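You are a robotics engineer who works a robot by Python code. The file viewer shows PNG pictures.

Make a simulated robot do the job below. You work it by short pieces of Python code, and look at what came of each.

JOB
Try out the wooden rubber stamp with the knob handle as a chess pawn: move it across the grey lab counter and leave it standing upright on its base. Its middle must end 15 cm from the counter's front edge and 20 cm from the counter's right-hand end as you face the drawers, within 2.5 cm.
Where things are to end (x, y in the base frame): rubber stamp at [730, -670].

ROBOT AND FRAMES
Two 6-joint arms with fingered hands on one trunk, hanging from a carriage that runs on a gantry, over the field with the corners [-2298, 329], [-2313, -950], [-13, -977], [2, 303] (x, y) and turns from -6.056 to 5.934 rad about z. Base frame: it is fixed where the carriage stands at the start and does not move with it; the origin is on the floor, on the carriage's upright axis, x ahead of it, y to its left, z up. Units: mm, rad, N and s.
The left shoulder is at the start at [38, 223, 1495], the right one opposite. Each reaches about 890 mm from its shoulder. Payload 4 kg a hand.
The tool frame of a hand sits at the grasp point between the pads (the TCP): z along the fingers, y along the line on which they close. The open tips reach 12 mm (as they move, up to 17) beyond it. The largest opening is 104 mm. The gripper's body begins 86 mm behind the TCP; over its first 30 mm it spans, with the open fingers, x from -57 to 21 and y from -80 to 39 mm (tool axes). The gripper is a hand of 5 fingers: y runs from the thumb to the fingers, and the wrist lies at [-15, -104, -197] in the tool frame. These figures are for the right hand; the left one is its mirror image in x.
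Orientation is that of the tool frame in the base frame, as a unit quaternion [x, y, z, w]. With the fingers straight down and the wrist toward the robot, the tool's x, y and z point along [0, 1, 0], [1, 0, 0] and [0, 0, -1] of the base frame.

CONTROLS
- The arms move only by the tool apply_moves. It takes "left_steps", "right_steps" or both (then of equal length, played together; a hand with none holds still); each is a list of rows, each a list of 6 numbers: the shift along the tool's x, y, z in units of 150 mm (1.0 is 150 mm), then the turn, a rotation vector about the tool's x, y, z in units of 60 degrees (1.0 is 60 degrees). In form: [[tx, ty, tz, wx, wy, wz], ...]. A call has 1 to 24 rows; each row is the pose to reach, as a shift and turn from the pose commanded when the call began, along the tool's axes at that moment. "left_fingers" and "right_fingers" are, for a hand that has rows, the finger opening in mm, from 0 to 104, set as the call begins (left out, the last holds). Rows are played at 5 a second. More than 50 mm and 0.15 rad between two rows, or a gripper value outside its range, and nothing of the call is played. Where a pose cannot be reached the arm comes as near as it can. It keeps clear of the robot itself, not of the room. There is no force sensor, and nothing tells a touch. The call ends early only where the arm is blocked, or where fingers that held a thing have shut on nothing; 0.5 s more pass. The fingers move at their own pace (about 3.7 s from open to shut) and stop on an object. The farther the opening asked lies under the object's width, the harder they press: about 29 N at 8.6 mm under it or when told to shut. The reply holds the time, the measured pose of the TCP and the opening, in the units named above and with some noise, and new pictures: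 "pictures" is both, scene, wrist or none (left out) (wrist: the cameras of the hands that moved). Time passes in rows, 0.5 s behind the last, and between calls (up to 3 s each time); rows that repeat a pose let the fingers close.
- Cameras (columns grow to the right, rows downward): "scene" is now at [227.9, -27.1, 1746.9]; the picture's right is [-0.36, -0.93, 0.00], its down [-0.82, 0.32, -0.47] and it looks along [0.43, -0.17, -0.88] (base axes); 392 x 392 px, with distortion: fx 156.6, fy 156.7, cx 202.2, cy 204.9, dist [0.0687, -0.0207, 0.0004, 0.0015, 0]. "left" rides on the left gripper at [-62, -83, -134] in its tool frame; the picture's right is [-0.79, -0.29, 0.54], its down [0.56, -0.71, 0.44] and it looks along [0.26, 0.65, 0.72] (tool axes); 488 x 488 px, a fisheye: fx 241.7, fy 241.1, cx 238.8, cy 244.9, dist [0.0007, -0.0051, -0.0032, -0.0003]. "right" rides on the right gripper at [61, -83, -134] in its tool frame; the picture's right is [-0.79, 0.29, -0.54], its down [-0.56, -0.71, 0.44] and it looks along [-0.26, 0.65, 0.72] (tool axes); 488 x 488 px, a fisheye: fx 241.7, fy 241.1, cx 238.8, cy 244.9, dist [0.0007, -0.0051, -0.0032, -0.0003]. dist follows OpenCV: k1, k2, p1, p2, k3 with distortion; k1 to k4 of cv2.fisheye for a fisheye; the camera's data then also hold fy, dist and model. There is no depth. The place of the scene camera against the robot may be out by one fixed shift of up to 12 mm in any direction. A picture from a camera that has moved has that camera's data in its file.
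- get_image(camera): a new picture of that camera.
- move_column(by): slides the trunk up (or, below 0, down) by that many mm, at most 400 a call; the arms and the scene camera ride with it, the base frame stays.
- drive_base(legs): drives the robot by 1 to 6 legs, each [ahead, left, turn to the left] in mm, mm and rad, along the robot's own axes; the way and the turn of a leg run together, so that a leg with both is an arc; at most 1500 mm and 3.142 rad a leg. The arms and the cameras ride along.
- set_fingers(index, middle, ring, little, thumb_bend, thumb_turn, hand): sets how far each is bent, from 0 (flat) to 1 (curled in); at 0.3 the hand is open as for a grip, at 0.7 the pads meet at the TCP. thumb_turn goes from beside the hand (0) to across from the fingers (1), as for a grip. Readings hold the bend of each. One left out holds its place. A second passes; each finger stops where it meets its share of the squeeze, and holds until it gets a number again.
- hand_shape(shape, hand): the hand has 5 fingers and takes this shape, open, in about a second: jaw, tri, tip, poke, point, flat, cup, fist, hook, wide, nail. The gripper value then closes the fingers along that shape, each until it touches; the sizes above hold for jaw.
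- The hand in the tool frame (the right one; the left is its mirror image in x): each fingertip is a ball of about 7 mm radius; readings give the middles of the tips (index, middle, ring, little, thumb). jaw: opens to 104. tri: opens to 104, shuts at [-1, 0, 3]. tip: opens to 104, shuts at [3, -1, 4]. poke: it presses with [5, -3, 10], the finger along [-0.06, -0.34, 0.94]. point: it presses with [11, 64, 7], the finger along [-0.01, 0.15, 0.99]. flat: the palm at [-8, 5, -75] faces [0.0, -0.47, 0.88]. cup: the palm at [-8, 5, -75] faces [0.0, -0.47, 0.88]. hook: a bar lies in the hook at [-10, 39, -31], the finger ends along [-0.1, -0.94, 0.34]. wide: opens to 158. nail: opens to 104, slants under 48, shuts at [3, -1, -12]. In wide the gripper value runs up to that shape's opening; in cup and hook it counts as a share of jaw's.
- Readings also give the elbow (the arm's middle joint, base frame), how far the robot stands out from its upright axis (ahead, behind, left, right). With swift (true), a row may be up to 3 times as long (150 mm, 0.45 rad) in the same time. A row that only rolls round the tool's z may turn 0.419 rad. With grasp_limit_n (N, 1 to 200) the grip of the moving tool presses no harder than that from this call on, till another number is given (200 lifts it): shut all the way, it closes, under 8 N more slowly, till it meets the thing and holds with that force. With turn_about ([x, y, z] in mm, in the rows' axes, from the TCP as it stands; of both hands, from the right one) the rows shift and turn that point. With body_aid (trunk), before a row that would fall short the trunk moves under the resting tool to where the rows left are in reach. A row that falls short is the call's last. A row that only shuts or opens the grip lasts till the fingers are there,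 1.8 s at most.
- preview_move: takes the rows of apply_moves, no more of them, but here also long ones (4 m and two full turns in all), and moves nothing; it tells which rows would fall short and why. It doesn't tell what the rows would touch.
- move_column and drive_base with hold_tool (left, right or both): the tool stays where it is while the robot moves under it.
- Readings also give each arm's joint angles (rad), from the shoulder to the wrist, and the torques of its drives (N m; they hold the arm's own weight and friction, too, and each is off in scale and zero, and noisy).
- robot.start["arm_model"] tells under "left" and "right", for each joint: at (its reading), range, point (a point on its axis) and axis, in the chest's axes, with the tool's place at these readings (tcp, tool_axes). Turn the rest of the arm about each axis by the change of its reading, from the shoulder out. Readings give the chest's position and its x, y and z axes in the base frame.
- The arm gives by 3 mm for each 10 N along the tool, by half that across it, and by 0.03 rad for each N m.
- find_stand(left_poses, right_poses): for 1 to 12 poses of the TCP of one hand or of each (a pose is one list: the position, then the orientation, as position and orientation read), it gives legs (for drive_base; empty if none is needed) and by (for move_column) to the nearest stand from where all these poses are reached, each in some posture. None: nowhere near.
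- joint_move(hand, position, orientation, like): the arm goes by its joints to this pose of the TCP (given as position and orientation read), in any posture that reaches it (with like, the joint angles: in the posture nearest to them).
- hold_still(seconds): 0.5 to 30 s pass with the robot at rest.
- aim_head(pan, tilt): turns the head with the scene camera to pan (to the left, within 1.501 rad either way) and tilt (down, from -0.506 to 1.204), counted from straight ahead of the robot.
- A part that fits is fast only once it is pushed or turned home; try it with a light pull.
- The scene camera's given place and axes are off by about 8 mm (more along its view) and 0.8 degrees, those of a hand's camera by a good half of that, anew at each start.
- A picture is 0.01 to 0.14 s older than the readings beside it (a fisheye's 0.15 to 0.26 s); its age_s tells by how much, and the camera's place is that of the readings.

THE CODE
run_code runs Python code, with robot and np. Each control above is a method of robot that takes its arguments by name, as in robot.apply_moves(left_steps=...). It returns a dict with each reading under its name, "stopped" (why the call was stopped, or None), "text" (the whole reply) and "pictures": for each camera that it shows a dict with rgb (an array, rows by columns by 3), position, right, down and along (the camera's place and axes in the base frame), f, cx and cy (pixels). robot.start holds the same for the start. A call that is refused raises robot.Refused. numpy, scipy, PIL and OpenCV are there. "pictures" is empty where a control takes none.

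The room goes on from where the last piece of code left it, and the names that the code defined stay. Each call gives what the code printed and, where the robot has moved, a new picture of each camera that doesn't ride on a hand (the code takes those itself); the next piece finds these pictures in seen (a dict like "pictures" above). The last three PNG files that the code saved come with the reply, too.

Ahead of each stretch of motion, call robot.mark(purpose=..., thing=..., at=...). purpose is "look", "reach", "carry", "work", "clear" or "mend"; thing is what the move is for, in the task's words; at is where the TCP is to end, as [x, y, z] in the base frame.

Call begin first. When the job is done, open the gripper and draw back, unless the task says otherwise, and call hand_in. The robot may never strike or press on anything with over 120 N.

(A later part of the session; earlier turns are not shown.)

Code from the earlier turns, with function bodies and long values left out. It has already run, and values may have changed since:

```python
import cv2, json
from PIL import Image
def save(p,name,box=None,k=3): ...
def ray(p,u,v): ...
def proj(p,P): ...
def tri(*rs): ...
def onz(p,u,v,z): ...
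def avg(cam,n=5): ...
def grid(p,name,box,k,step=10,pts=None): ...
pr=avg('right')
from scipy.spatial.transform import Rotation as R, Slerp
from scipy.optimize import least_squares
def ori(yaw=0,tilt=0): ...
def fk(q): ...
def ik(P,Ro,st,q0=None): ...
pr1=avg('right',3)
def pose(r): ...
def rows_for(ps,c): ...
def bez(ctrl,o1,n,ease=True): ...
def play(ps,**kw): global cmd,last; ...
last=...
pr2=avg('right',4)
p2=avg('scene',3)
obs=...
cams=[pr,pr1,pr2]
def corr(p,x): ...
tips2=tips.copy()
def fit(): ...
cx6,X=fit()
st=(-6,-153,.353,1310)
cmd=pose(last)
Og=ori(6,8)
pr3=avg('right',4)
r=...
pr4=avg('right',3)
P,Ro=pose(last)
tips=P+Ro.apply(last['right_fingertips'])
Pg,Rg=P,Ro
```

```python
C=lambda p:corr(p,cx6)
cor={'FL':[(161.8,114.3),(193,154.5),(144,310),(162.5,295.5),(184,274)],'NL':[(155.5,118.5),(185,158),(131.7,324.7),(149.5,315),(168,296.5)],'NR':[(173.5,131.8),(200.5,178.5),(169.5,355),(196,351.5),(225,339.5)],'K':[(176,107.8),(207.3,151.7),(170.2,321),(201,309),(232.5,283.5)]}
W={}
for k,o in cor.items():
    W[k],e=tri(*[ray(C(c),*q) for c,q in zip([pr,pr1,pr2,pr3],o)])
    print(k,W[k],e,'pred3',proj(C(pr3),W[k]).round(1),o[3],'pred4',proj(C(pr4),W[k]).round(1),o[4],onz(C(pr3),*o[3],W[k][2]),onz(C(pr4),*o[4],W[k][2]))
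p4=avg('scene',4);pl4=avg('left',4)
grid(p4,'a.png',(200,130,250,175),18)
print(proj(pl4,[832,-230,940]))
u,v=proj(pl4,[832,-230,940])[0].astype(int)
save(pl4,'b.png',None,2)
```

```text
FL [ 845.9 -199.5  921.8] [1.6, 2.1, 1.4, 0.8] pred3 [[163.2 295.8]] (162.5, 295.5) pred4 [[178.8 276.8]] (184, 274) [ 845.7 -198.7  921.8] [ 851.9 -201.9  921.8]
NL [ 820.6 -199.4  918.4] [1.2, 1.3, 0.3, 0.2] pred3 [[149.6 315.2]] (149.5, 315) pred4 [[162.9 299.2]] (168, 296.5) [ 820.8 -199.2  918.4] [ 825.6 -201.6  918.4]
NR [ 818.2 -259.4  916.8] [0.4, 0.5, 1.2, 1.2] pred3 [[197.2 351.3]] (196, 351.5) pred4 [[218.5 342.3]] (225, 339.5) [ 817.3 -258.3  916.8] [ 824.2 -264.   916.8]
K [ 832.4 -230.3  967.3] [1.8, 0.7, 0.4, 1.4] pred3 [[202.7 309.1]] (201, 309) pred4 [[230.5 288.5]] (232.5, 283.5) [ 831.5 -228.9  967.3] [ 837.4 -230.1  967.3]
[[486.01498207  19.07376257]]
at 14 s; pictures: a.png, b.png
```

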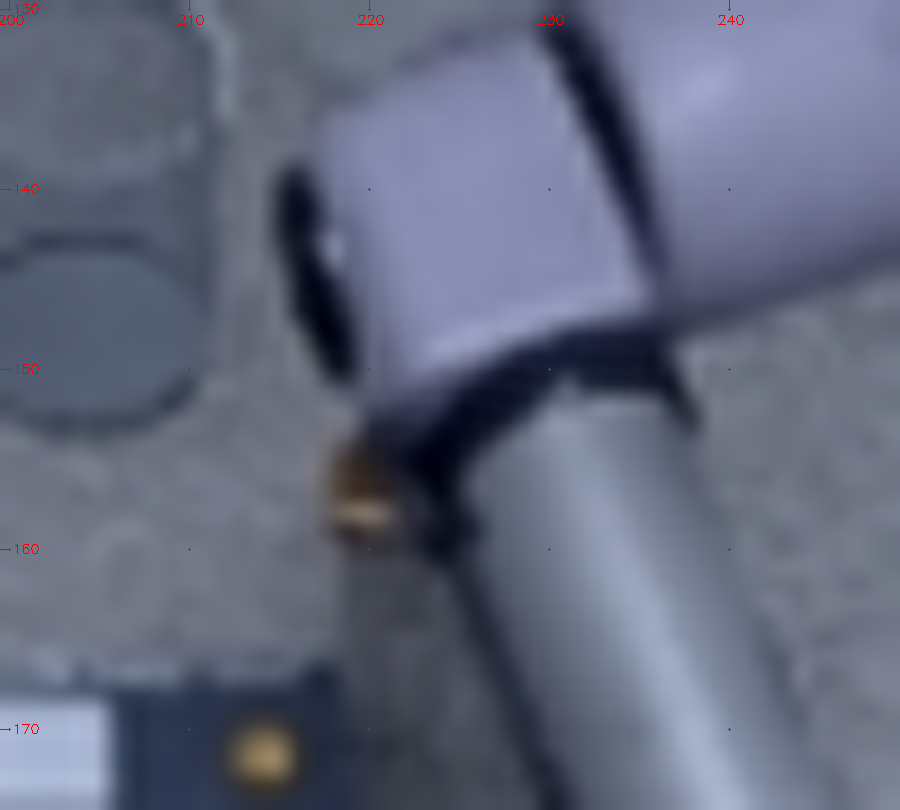

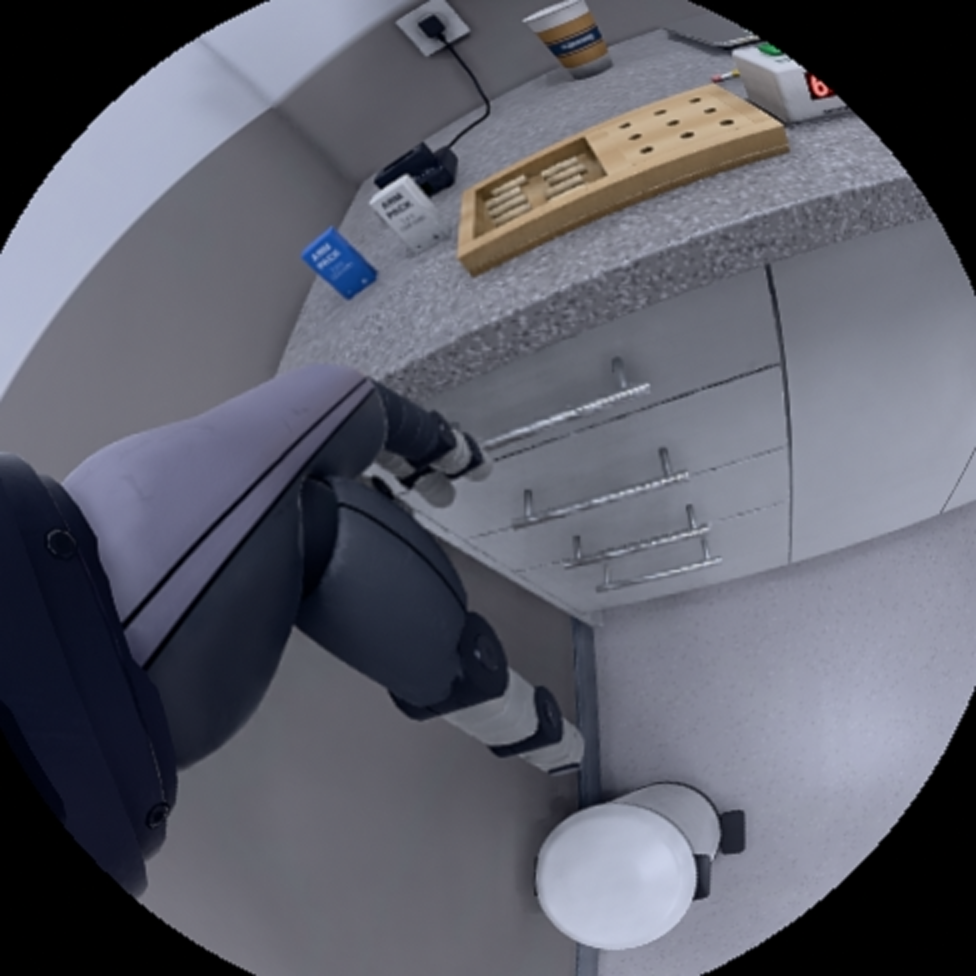

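```python
robot.mark(purpose='carry',thing='rubber stamp',at=[728,-669,968])
Op=ori(-4,8)
ps=bez([[832,-230,1060],[790,-330,1040],[728,-650,1050],[728,-669,1030],[728,-669,990]],Op,20)
print(max(np.linalg.norm(np.diff([cmd[0]]+[p for p,_ in ps],axis=0),axis=1)))
pv=robot.preview_move(right_steps=rows_for(ps,cmd));print(pv['text'])
if 'every row is in reach' in pv['text']:
    r=play(ps)
    pr5=avg('right',3);p5=avg('scene',4);P,Ro=pose(last)
    grid(pr5,'a.png',(150,220,300,370),7,10)
    save(pr5,'b.png',None,2)
    grid(p5,'c.png',(270,120,380,210),9)
```

```text
51.225489326069535
every row is in reach
right fingertips at the last pose, as now bent (base frame): [[744.0, -662.0, 986.0], [742.0, -679.0, 986.0], [710.0, -693.0, 1048.0], [706.0, -709.0, 1053.0], [708.0, -667.0, 982.0]]
Traceback (most recent call last):
  File "code17", line 8, in <module>
    r=play(ps)
  File "code10", line 18, in play
    r=robot.apply_moves(right_steps=rows_for(ps,cmd),**kw);last=r;cmd=(np.array(ps[-1][0],float),ps[-1][1])
Refused: row 10 steps farther than a row can; nothing moved
at 14 s; pictures: scene
```

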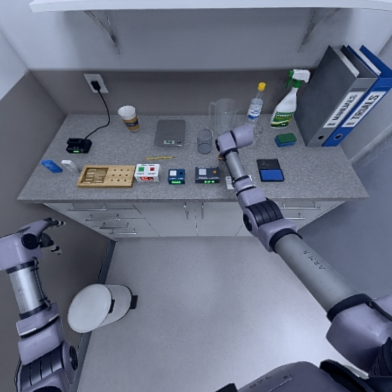

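```python
robot.mark(purpose='carry',thing='rubber stamp',at=[728,-669,968])
ps=bez([[832,-230,1060],[790,-330,1040],[728,-650,1050],[728,-669,1030],[728,-669,990]],Op,23)
r=play(ps)
pr5=avg('right',3);p5=avg('scene',4);P,Ro=pose(last)
grid(pr5,'a.png',(150,220,300,370),7,10)
save(pr5,'b.png',None,2)
grid(p5,'c.png',(270,120,380,210),9)
```

```text
stopped None pos [ 729.2 -666.9  989.2] err [ 1.2  2.1 -0.8] ang [0.19 0.45 0.27] grip 19.0 tips [[6.9, 15.7, 4.1], [-10.1, 13.7, 4.1], [-26.9, -4.5, -65.7], [-43.0, -6.8, -70.6], [-0.3, -19.6, 3.6]] q [0.298, 1.035, 0.0, 1.203, 0.881, -0.897, 0.131] chest [-6.0, -154.0, 1310.9]
at 19 s; pictures: scene, a.png, b.png, c.png
```

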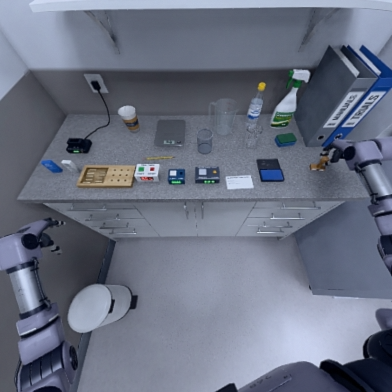

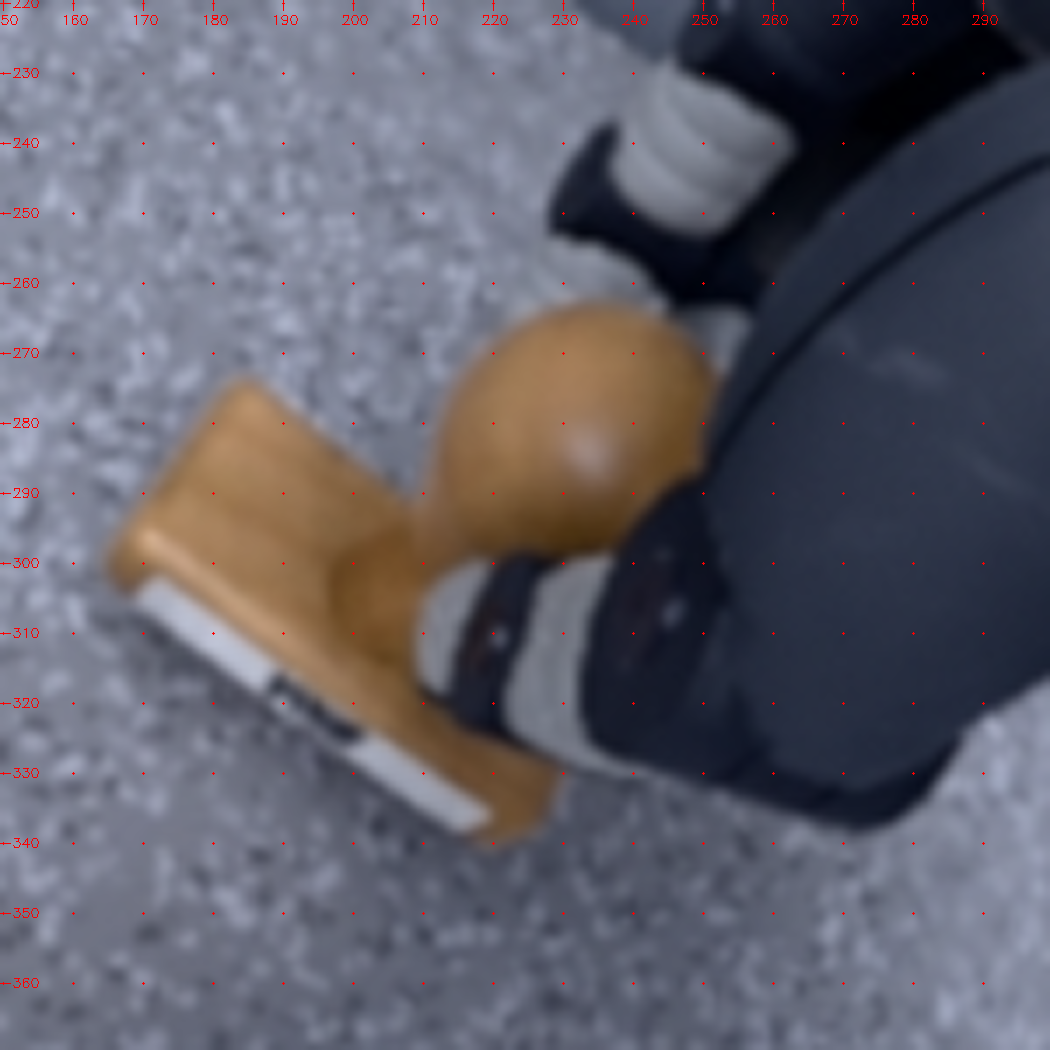

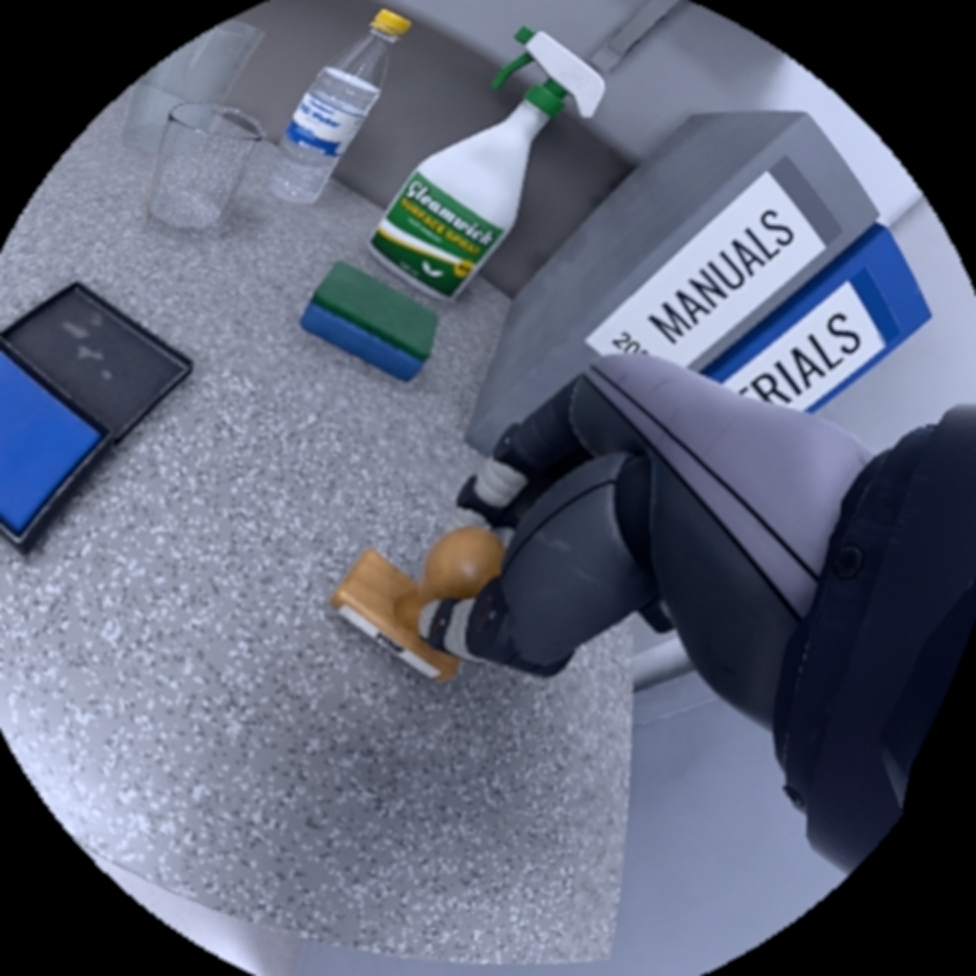

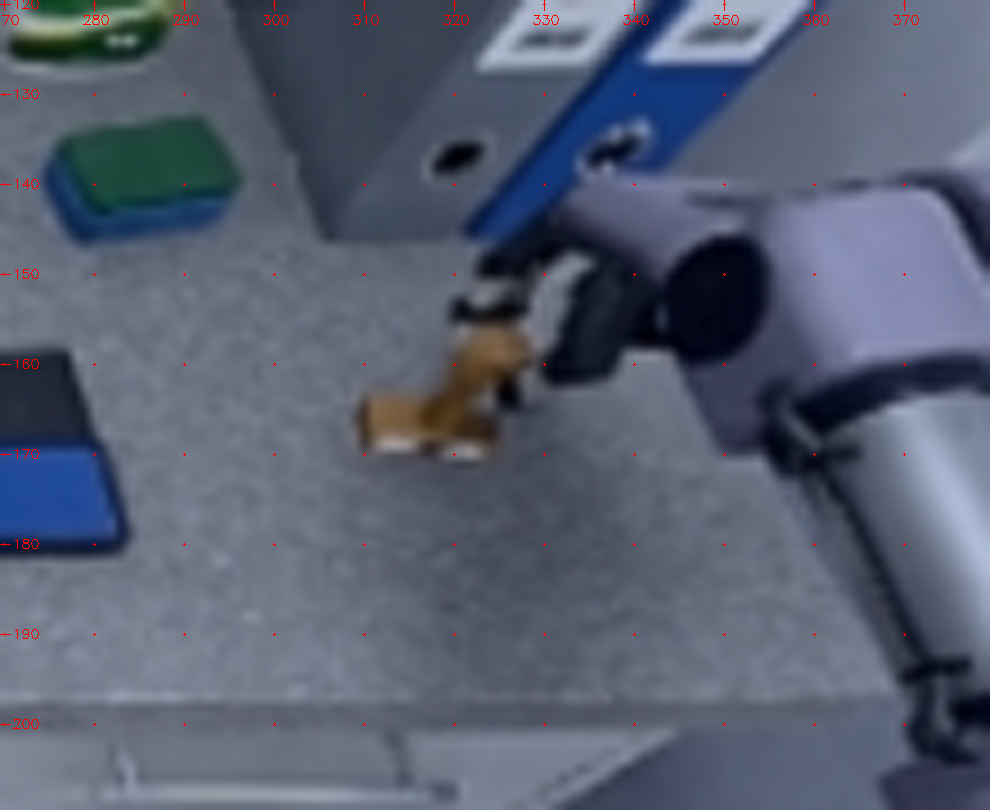

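```python
# stamp model (base top corners + knob), fitted on the standing views, then its pose in the grip
def model(m): # half length, half depth, knob height over base top
    return {'FL':np.array([m[1],m[0],0]),'NL':np.array([-m[1],m[0],0]),'NR':np.array([-m[1],-m[0],0]),'K':np.array([0,0,m[2]])}
def f(x):
    M=model(x[4:]);e=[]
    for k,o in cor.items():
        Wp=R.from_euler('z',x[3]).apply(M[k])+x[:3]
        for c,q in zip([pr,pr1,pr2,pr3],o): e.append(proj(C(c),Wp)[0]-q)
    return np.concatenate(e)
o=least_squares(f,[832,-230,920,0,30,13,48]);xs=o.x;print(xs.round(2),np.abs(o.fun).max())
M=model(xs[4:]);Rs=R.from_euler('z',xs[3])
bias={k:np.array(cor[k][3])-proj(C(pr3),Rs.apply(M[k])+xs[:3])[0] for k in M}
def g(x):
    e=[x[3:]/0.15]
    for k in M:
        Wp=(R.from_rotvec(x[3:])*Rs).apply(M[k])+xs[:3]+x[:3]
        e.append((proj(C(pr4),Wp)[0]+bias[k]-cor[k][4])/0.7)
        if k=='K': e.append((Rg.inv().apply(Wp-Pg)[:2]-[-1,-1])/1.5)
    return np.concatenate(e)
o=least_squares(g,np.zeros(6));xg=o.x;print('shift',xg[:3].round(1),'rot',np.degrees(xg[3:]).round(1),o.fun.round(1),np.sqrt(np.diag(np.linalg.inv(o.jac.T@o.jac))).round(2))
bt=Rg.inv().apply(xs[:3]+xg[:3]-Pg);print('base top in tool',bt,'now',P+Ro.apply(bt))
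for z in (902,908):
    print([onz(C(pr5),u/2,v/2,z).tolist() for u,v in [(632,700),(626,830),(610,958),(110,862),(200,905),(300,937),(450,957)]])
print(tri(ray(C(pr5),38.5,140.5),ray(C(pr2),248.5,405.5)),tri(ray(C(pr5),96.5,182),ray(C(pr2),297.5,427.5)),tri(ray(C(pr5),232,220),ray(C(pr2),351,412)))
print(r['right_joint torques'])
```

```text
[ 8.3261e+02 -2.2960e+02  9.1859e+02 -5.0000e-02  3.0170e+01  1.3800e+01
  4.7750e+01] 1.5677003927822852
shift [ 2.5 -2.2  6.3] rot [-3.6 -2.5 -0.4] [-0.4 -0.3 -0.1 -0.3 -0.1  0.3 -0.1  0.1  0.2  0.2  0.5  1.5  1. ] [0.93 0.45 1.35 0.01 0.02 0.01]
base top in tool [-1.92127034 -4.27263616 43.01092541] now [ 730.48976452 -668.78510282  945.99503154]
[[767.9, -864.7, 902.0], [671.6, -864.4, 902.0], [581.3, -863.6, 902.0], [584.2, -596.7, 902.0], [583.5, -634.6, 902.0], [583.2, -676.8, 902.0], [585.0, -749.3, 902.0]]
[[763.9, -857.3, 908.0], [670.5, -857.0, 908.0], [582.7, -856.2, 908.0], [585.5, -596.9, 908.0], [584.8, -633.7, 908.0], [584.6, -674.8, 908.0], [586.3, -745.1, 908.0]]
(array([ 818.8, -402.6,  910.1]), [1.1, 1.1]) (array([ 816.2, -511.1,  912.6]), [0.7, 0.7]) (array([ 898.6, -682.8,  910.7]), [2.0, 2.0])
[10.57, 17.78, -0.32, 4.74, -1.11, 1.02, -0.05]
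at 19 s; pictures: none, as the robot has not moved
```

```python
Rin=Rg.inv()*R.from_rotvec(xg[3:]*0.9)      # stamp attitude in the tool
up=(Op*Rin).apply([0,0,1]);ax=np.cross(up,[0,0,1])
Of=R.from_rotvec(ax)*Op
T=np.array([730.5,-669,918.0])-Of.apply(bt);print(T,np.degrees(ax))
robot.mark(purpose='carry',thing='rubber stamp',at=T.round().tolist())
r=play(bez([T],Of,5));print(r['right_joint torques'])
pr6=avg('right',3);p6=avg('scene',4);P,Ro=pose(last);print('base top',P+Ro.apply(bt))
grid(pr6,'a.png',(150,220,300,370),7,10)
grid(p6,'c.png',(270,120,380,210),9)
```

```text
[ 730.20686321 -669.58797883  961.26031387] [ 3.48089824  1.75367761 -0.        ]
stopped None pos [ 730.  -669.5  958.6] err [-0.2  0.1 -2.7] ang [ 0.22  0.36 -0.21] grip 17.7 tips [[7.1, 13.9, 2.9], [-10.6, 11.2, 1.5], [-26.9, -4.5, -65.7], [-43.0, -6.8, -70.6], [-0.1, -16.3, 1.7]] q [0.375, 0.979, 0.0, 1.073, 0.929, -0.901, 0.028] chest [-5.9, -154.1, 1310.9]
[11.28, 16.74, -0.26, 5.21, -0.98, 0.83, -0.02]
base top [ 730.02275205 -668.74883848  915.34122467]
at 20 s; pictures: scene, a.png, c.png
```

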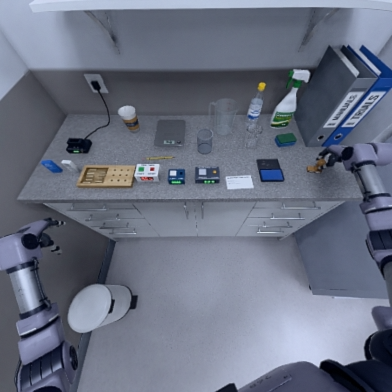

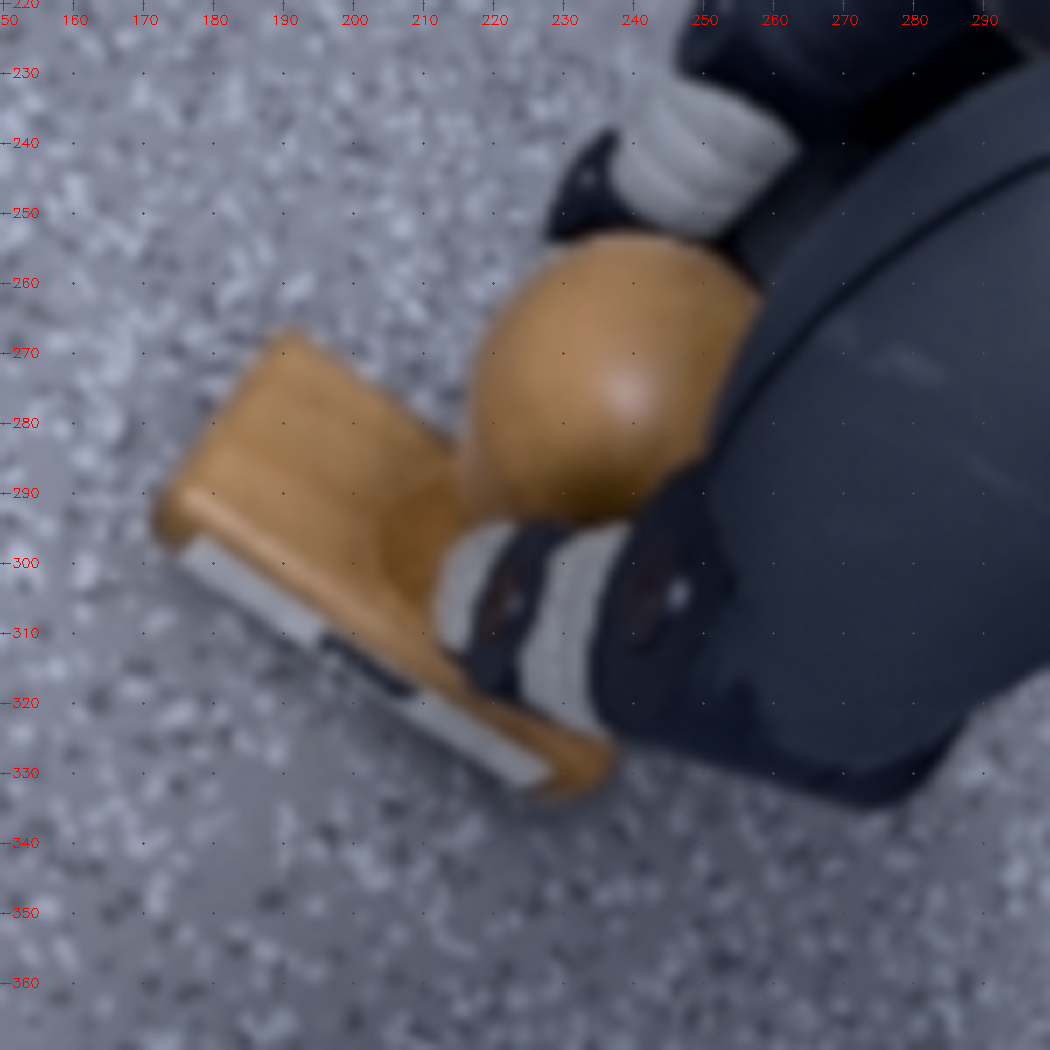

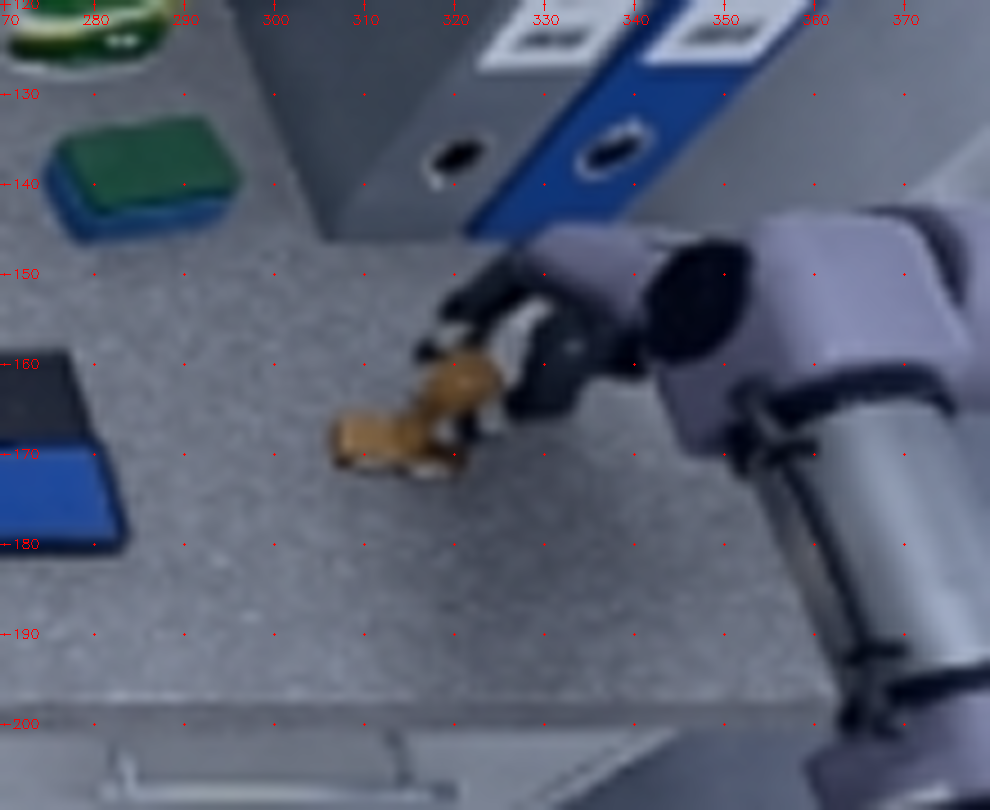

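```python
o6={'FL':(190.5,266),'NL':(174,289.5),'NR':(233,333),'K':(238.3,274.3)}
def est(p,o6,P,Ro,yaw0,held=True):
    Rs2=R.from_euler('z',yaw0)
    def g(x):
        e=[x[3:]/0.15]
        for k in o6:
            Wp=(R.from_rotvec(x[3:])*Rs2).apply(M[k])+x[:3]
            e.append((proj(C(p),Wp)[0]+bias[k]-o6[k])/0.7)
            if k=='K' and held: e.append((Ro.inv().apply(Wp-P)[:2]-[-1,0.5])/1.5)
        return np.concatenate(e)
    o=least_squares(g,[730,-670,920,0,0,0]);x=o.x
    print(x[:3].round(1),np.degrees(x[3:]).round(1),o.fun.round(1),np.sqrt(np.diag(np.linalg.inv(o.jac.T@o.jac))).round(2));return x
x6=est(pr6,o6,P,Ro,xs[3]-np.radians(10))
# counter height from the speckle, at the pick and here
def plane_z(a,b,c):
    ga=cv2.cvtColor(a['rgb'],cv2.COLOR_RGB2GRAY).astype(np.float32);gb=cv2.cvtColor(b['rgb'],cv2.COLOR_RGB2GRAY).astype(np.float32)
    ga-=cv2.GaussianBlur(ga,(0,0),4);gb-=cv2.GaussianBlur(gb,(0,0),4);out=[]
    xx,yy=np.meshgrid(np.arange(c[0],c[1],.7),np.arange(c[2],c[3],.7))
    for z in np.arange(880,930,1.):
        Q=np.c_[xx.ravel(),yy.ravel(),np.full(xx.size,z)]
        v=[cv2.remap(g_,proj(C(p),Q).astype(np.float32).reshape(*xx.shape,2),None,cv2.INTER_LINEAR).ravel() for g_,p in ((ga,a),(gb,b))]
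        out.append((round(float(np.corrcoef(*v)[0,1]),2),z))
    return max(out)
print(plane_z(pr3,pr4,(770,860,-185,-130)),plane_z(pr5,pr6,(660,800,-625,-540)),plane_z(pr5,pr6,(600,680,-800,-620)))
```

```text
[ 733.8 -668.7  925. ] [-3.  -2.3 -0.7] [-0.3 -0.3 -0.1 -0.2  0.4  0.3 -0.3 -0.1 -0.1  0.7  1.1  3.5  1.7] [0.84 0.48 1.3  0.01 0.01 0.01]
(0.41, np.float64(908.0)) (0.58, np.float64(897.0)) (0.01, np.float64(880.0))
at 20 s; pictures: none, as the robot has not moved
```

```python
b5=np.array([730.5,-668.8,946.0])
for z in (946,925,918.6,915): print(z,proj(p6,[731,-668.8,z]))
print(proj(p5,b5),p5['position'],p6['position'])
print('standing pred',proj(p2,xs[:3]),proj(p2,xs[:3]+M['K']))
p6=avg('scene',8)
def crop(p,b,k): return cv2.resize(p['rgb'][b[1]:b[3],b[0]:b[2]],None,fx=k,fy=k,interpolation=cv2.INTER_CUBIC)
a=crop(p5,(300,150,335,180),10);b=crop(p6,(300,150,335,180),10)
t=a[115:225,75:200];m=cv2.matchTemplate(b,t,cv2.TM_CCOEFF_NORMED);_,v,_,l=cv2.minMaxLoc(m);print(v,(l[0]-75)/10,(l[1]-115)/10)
grid(p6,'a.png',(298,152,332,180),28,5)
grid(p2,'b.png',(208,140,242,168),28,5)
```

```text
946 [[317.03076611 169.11725604]]
925 [[314.23091905 171.94949037]]
918.6 [[313.40482952 172.78537056]]
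915 [[312.94554382 173.25015217]]
[[317.12342331 169.15322923]] [ 218.9  -99.4 1562.6] [ 219.   -99.6 1562.6]
standing pred [[224.00929139 159.93031571]] [[225.18512161 153.19639511]]
0.7843179702758789 -2.9 1.9
at 20 s; pictures: a.png, b.png
```

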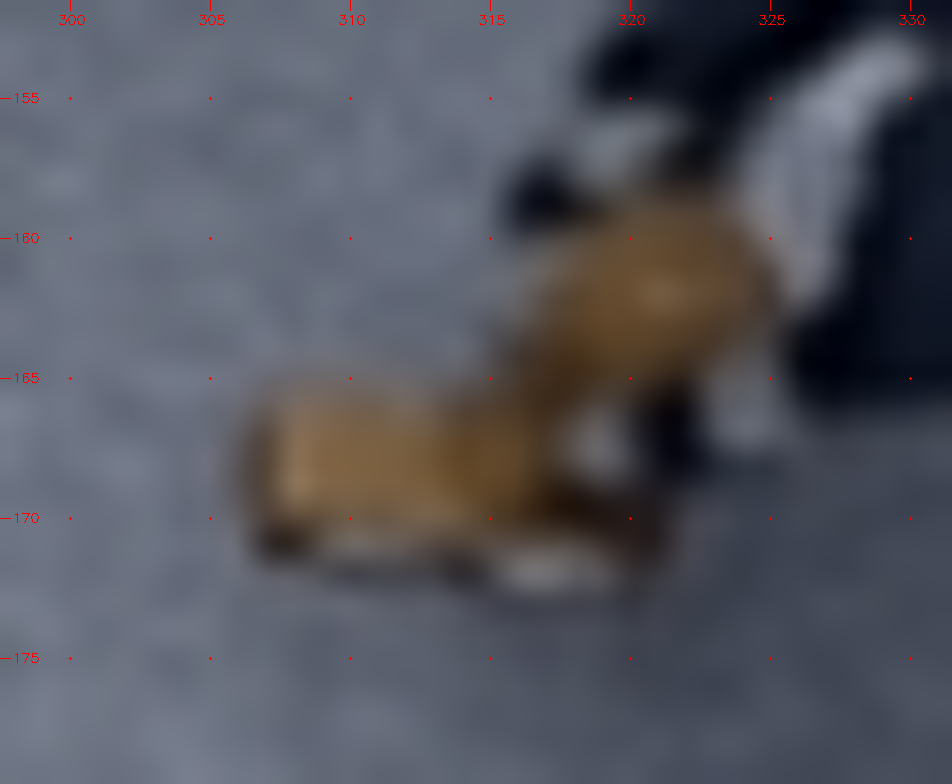

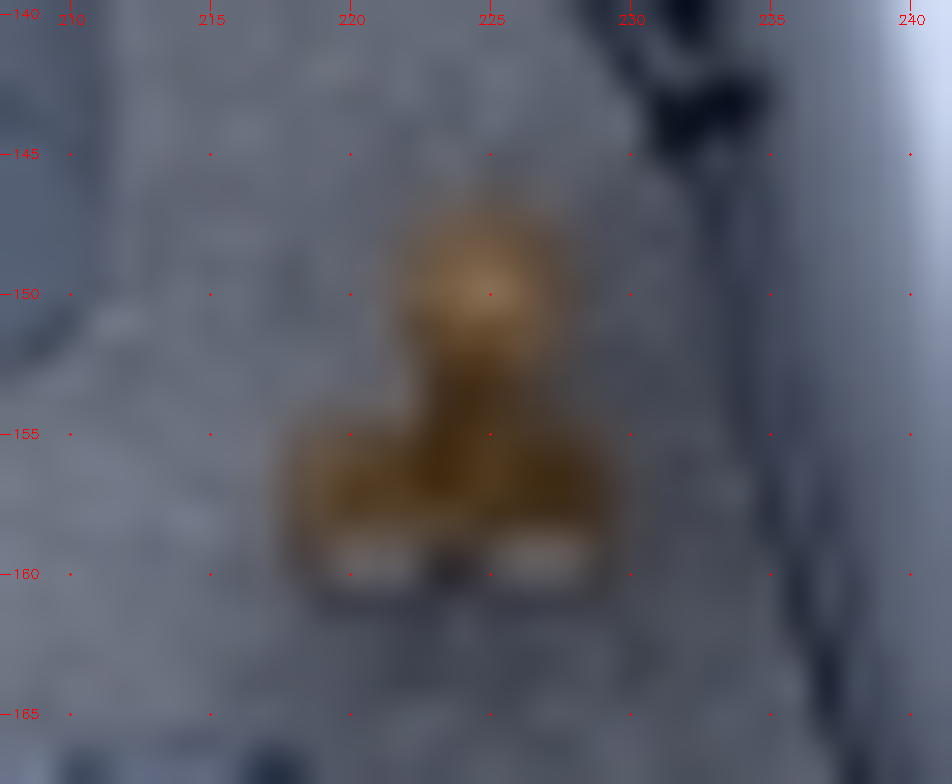

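```python
robot.mark(purpose='clear',thing='rubber stamp',at=[700,-640,1075])
T2=cmd[0]+[0,0,-3]
r=play([(T2,Of),(T2,Of)],right_fingers=66)
pr7=avg('right',3);P,Ro=pose(last)
grid(pr7,'a.png',(150,210,300,370),7,10)
```

```text
stopped None pos [ 729.9 -668.1  956.9] err [-0.3  1.5 -1.4] ang [ 0.21  0.36 -0.05] grip 23.9 tips [[6.6, 18.1, 2.9], [-9.7, 14.1, 2.4], [-26.9, -4.5, -65.7], [-43.0, -6.8, -70.6], [-0.5, -20.2, 1.9]] q [0.384, 0.97, 0.0, 1.061, 0.923, -0.897, 0.017] chest [-6.0, -154.1, 1310.9]
at 22 s; pictures: scene, a.png
```

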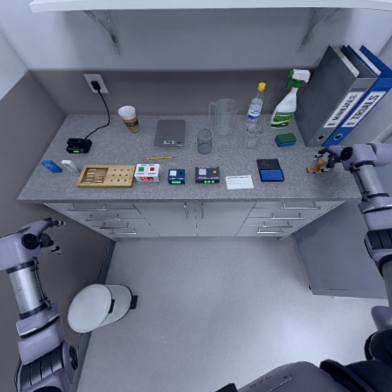

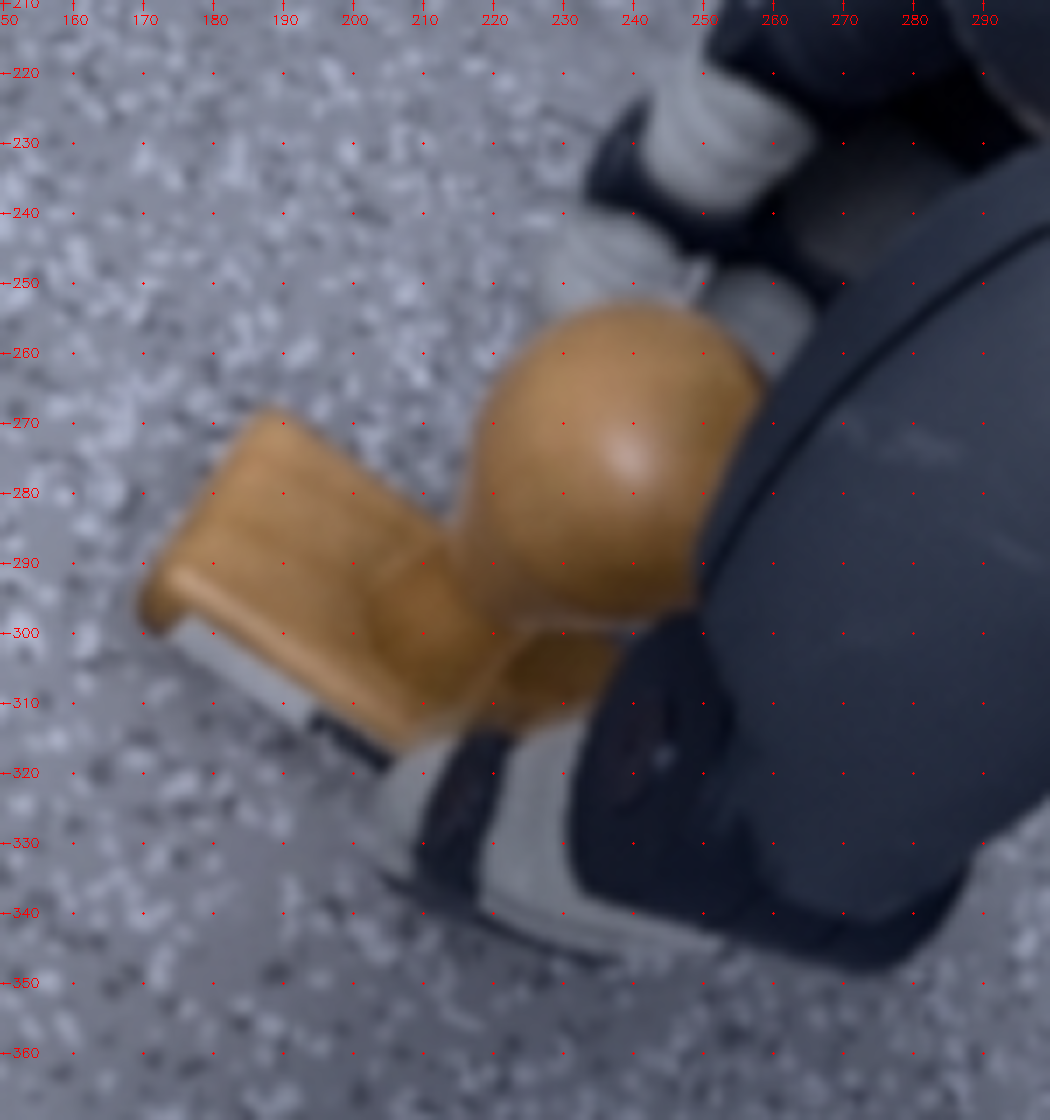

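```python
robot.mark(purpose='clear',thing='rubber stamp',at=[705,-640,1090])
ps=bez([[727,-668,1010],[725,-666,1050],[705,-640,1090]],ori(-8,7),8)
pv=robot.preview_move(right_steps=rows_for(ps,cmd));print(pv['text'])
r=play(ps)
pr8=avg('right',4);p8=avg('scene',5);P,Ro=pose(last)
save(pr8,'a.png',None,2)
u,v=proj(C(pr8),[731,-668,945])[0].astype(int)
grid(pr8,'b.png',(u-45,v-40,u+45,v+40),11)
Image.fromarray(np.vstack([crop(p2,(10,40,392,215),3),crop(p8,(10,40,392,215),3)])).save('c.png')
```

```text
every row is in reach
right fingertips at the last pose, as now bent (base frame): [[745.0, -636.0, 1089.0], [742.0, -655.0, 1089.0], [688.0, -663.0, 1143.0], [683.0, -679.0, 1149.0], [666.0, -634.0, 1080.0]]
stopped None pos [ 704.8 -639.  1089.1] err [-0.2  1.  -0.9] ang [ 0.37  0.47 -0.18] grip 65.0 tips [[9.2, 40.2, 3.3], [-10.4, 39.6, 3.3], [-26.1, -6.8, -54.5], [-43.2, -8.7, -61.6], [-0.2, -41.0, 3.7]] q [0.091, 1.332, 0.0, 1.536, 0.956, -0.981, 0.562] chest [-6.0, -154.0, 1310.9]
at 24 s; pictures: scene, a.png, b.png, c.png
```

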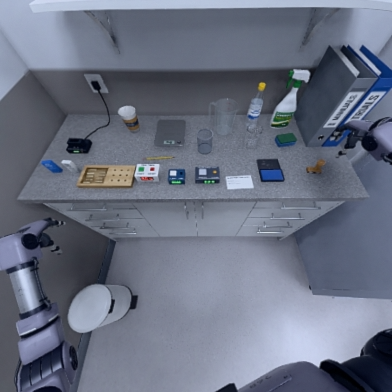

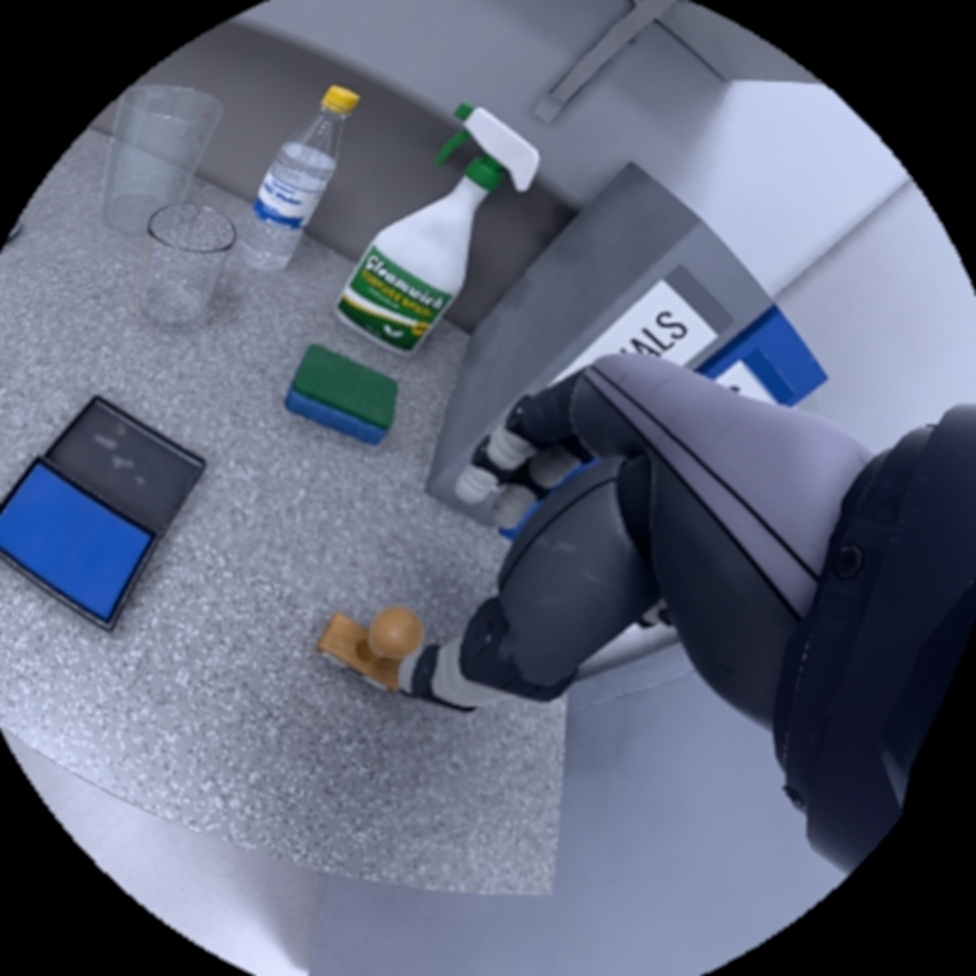

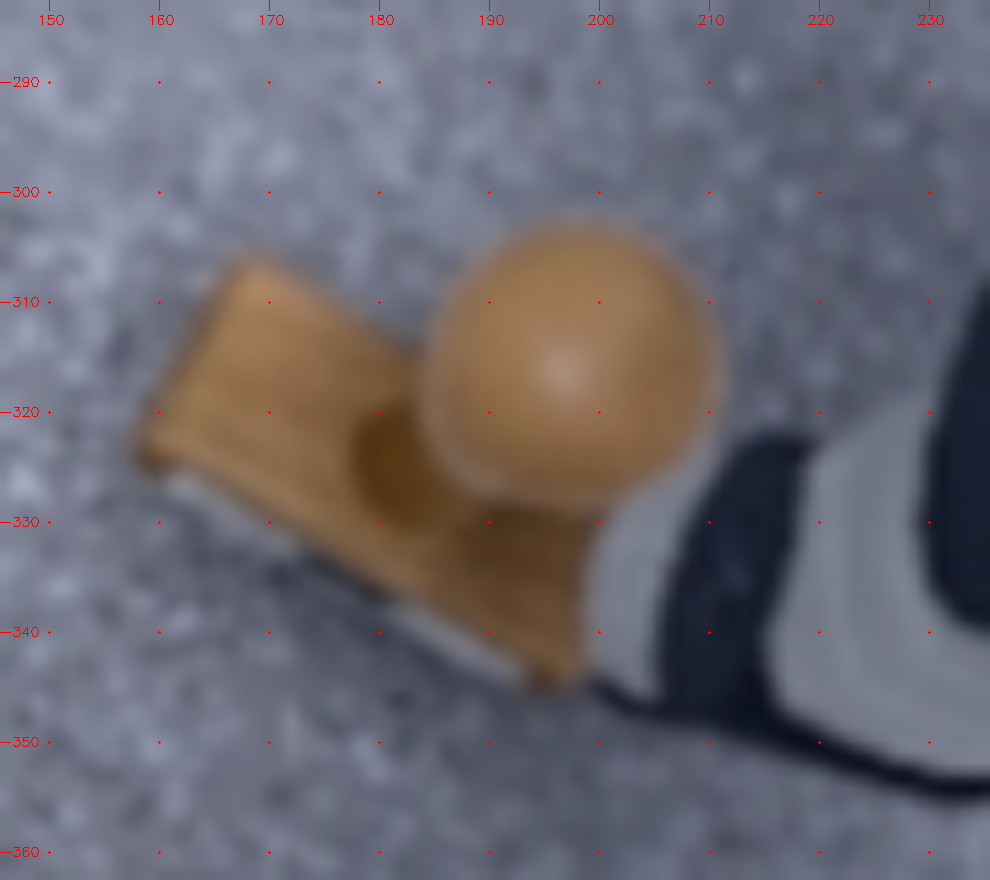

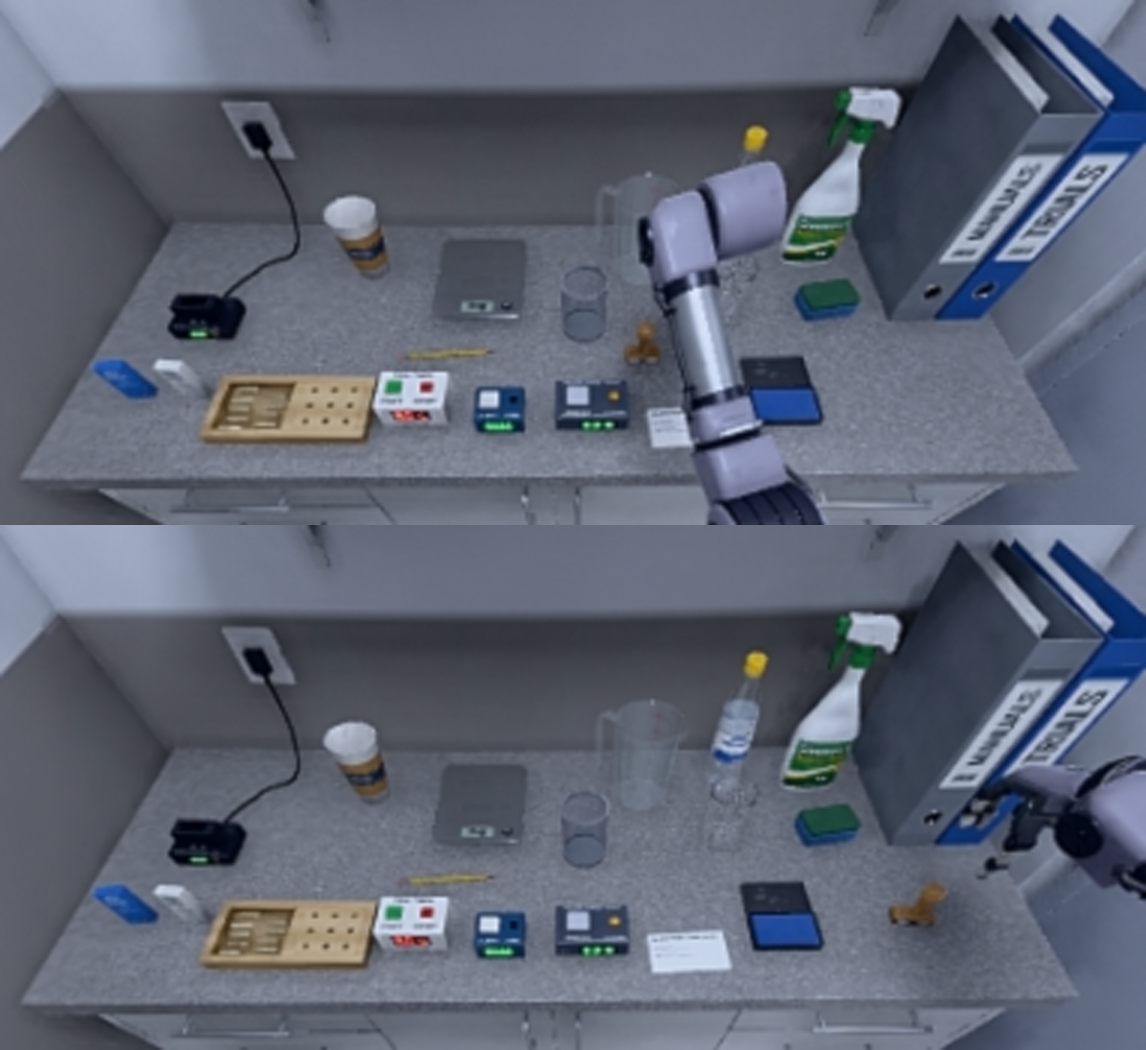

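```python
c=C(pr8)
mid=(onz(c,168,305,918.6)+onz(c,197,345.5,918.6))/2;print('base middle',mid,'knob',onz(c,197.5,316,966.5))
for z in (900,906):
    K_=onz(c,276,447,z);F=onz(c,50,392,z);E=onz(c,283,352,z)
    dist=lambda a,b:abs(np.cross(b-a,np.r_[(mid-a)[:2],0])[2])/np.linalg.norm(b-a)
    print(z,K_,'front',dist(K_,F).round(),'right end',dist(K_,E).round())
```

```text
base middle [ 733.95 -665.4   918.6 ] knob [ 733.5 -665.3  966.5]
900 [ 579.6 -867.2  900. ] front 150.0 right end 202.0
906 [ 580.3 -861.5  906. ] front 150.0 right end 196.0
at 24 s; pictures: none, as the robot has not moved
```

Request:
hand_in()

```text
Handed in.
```

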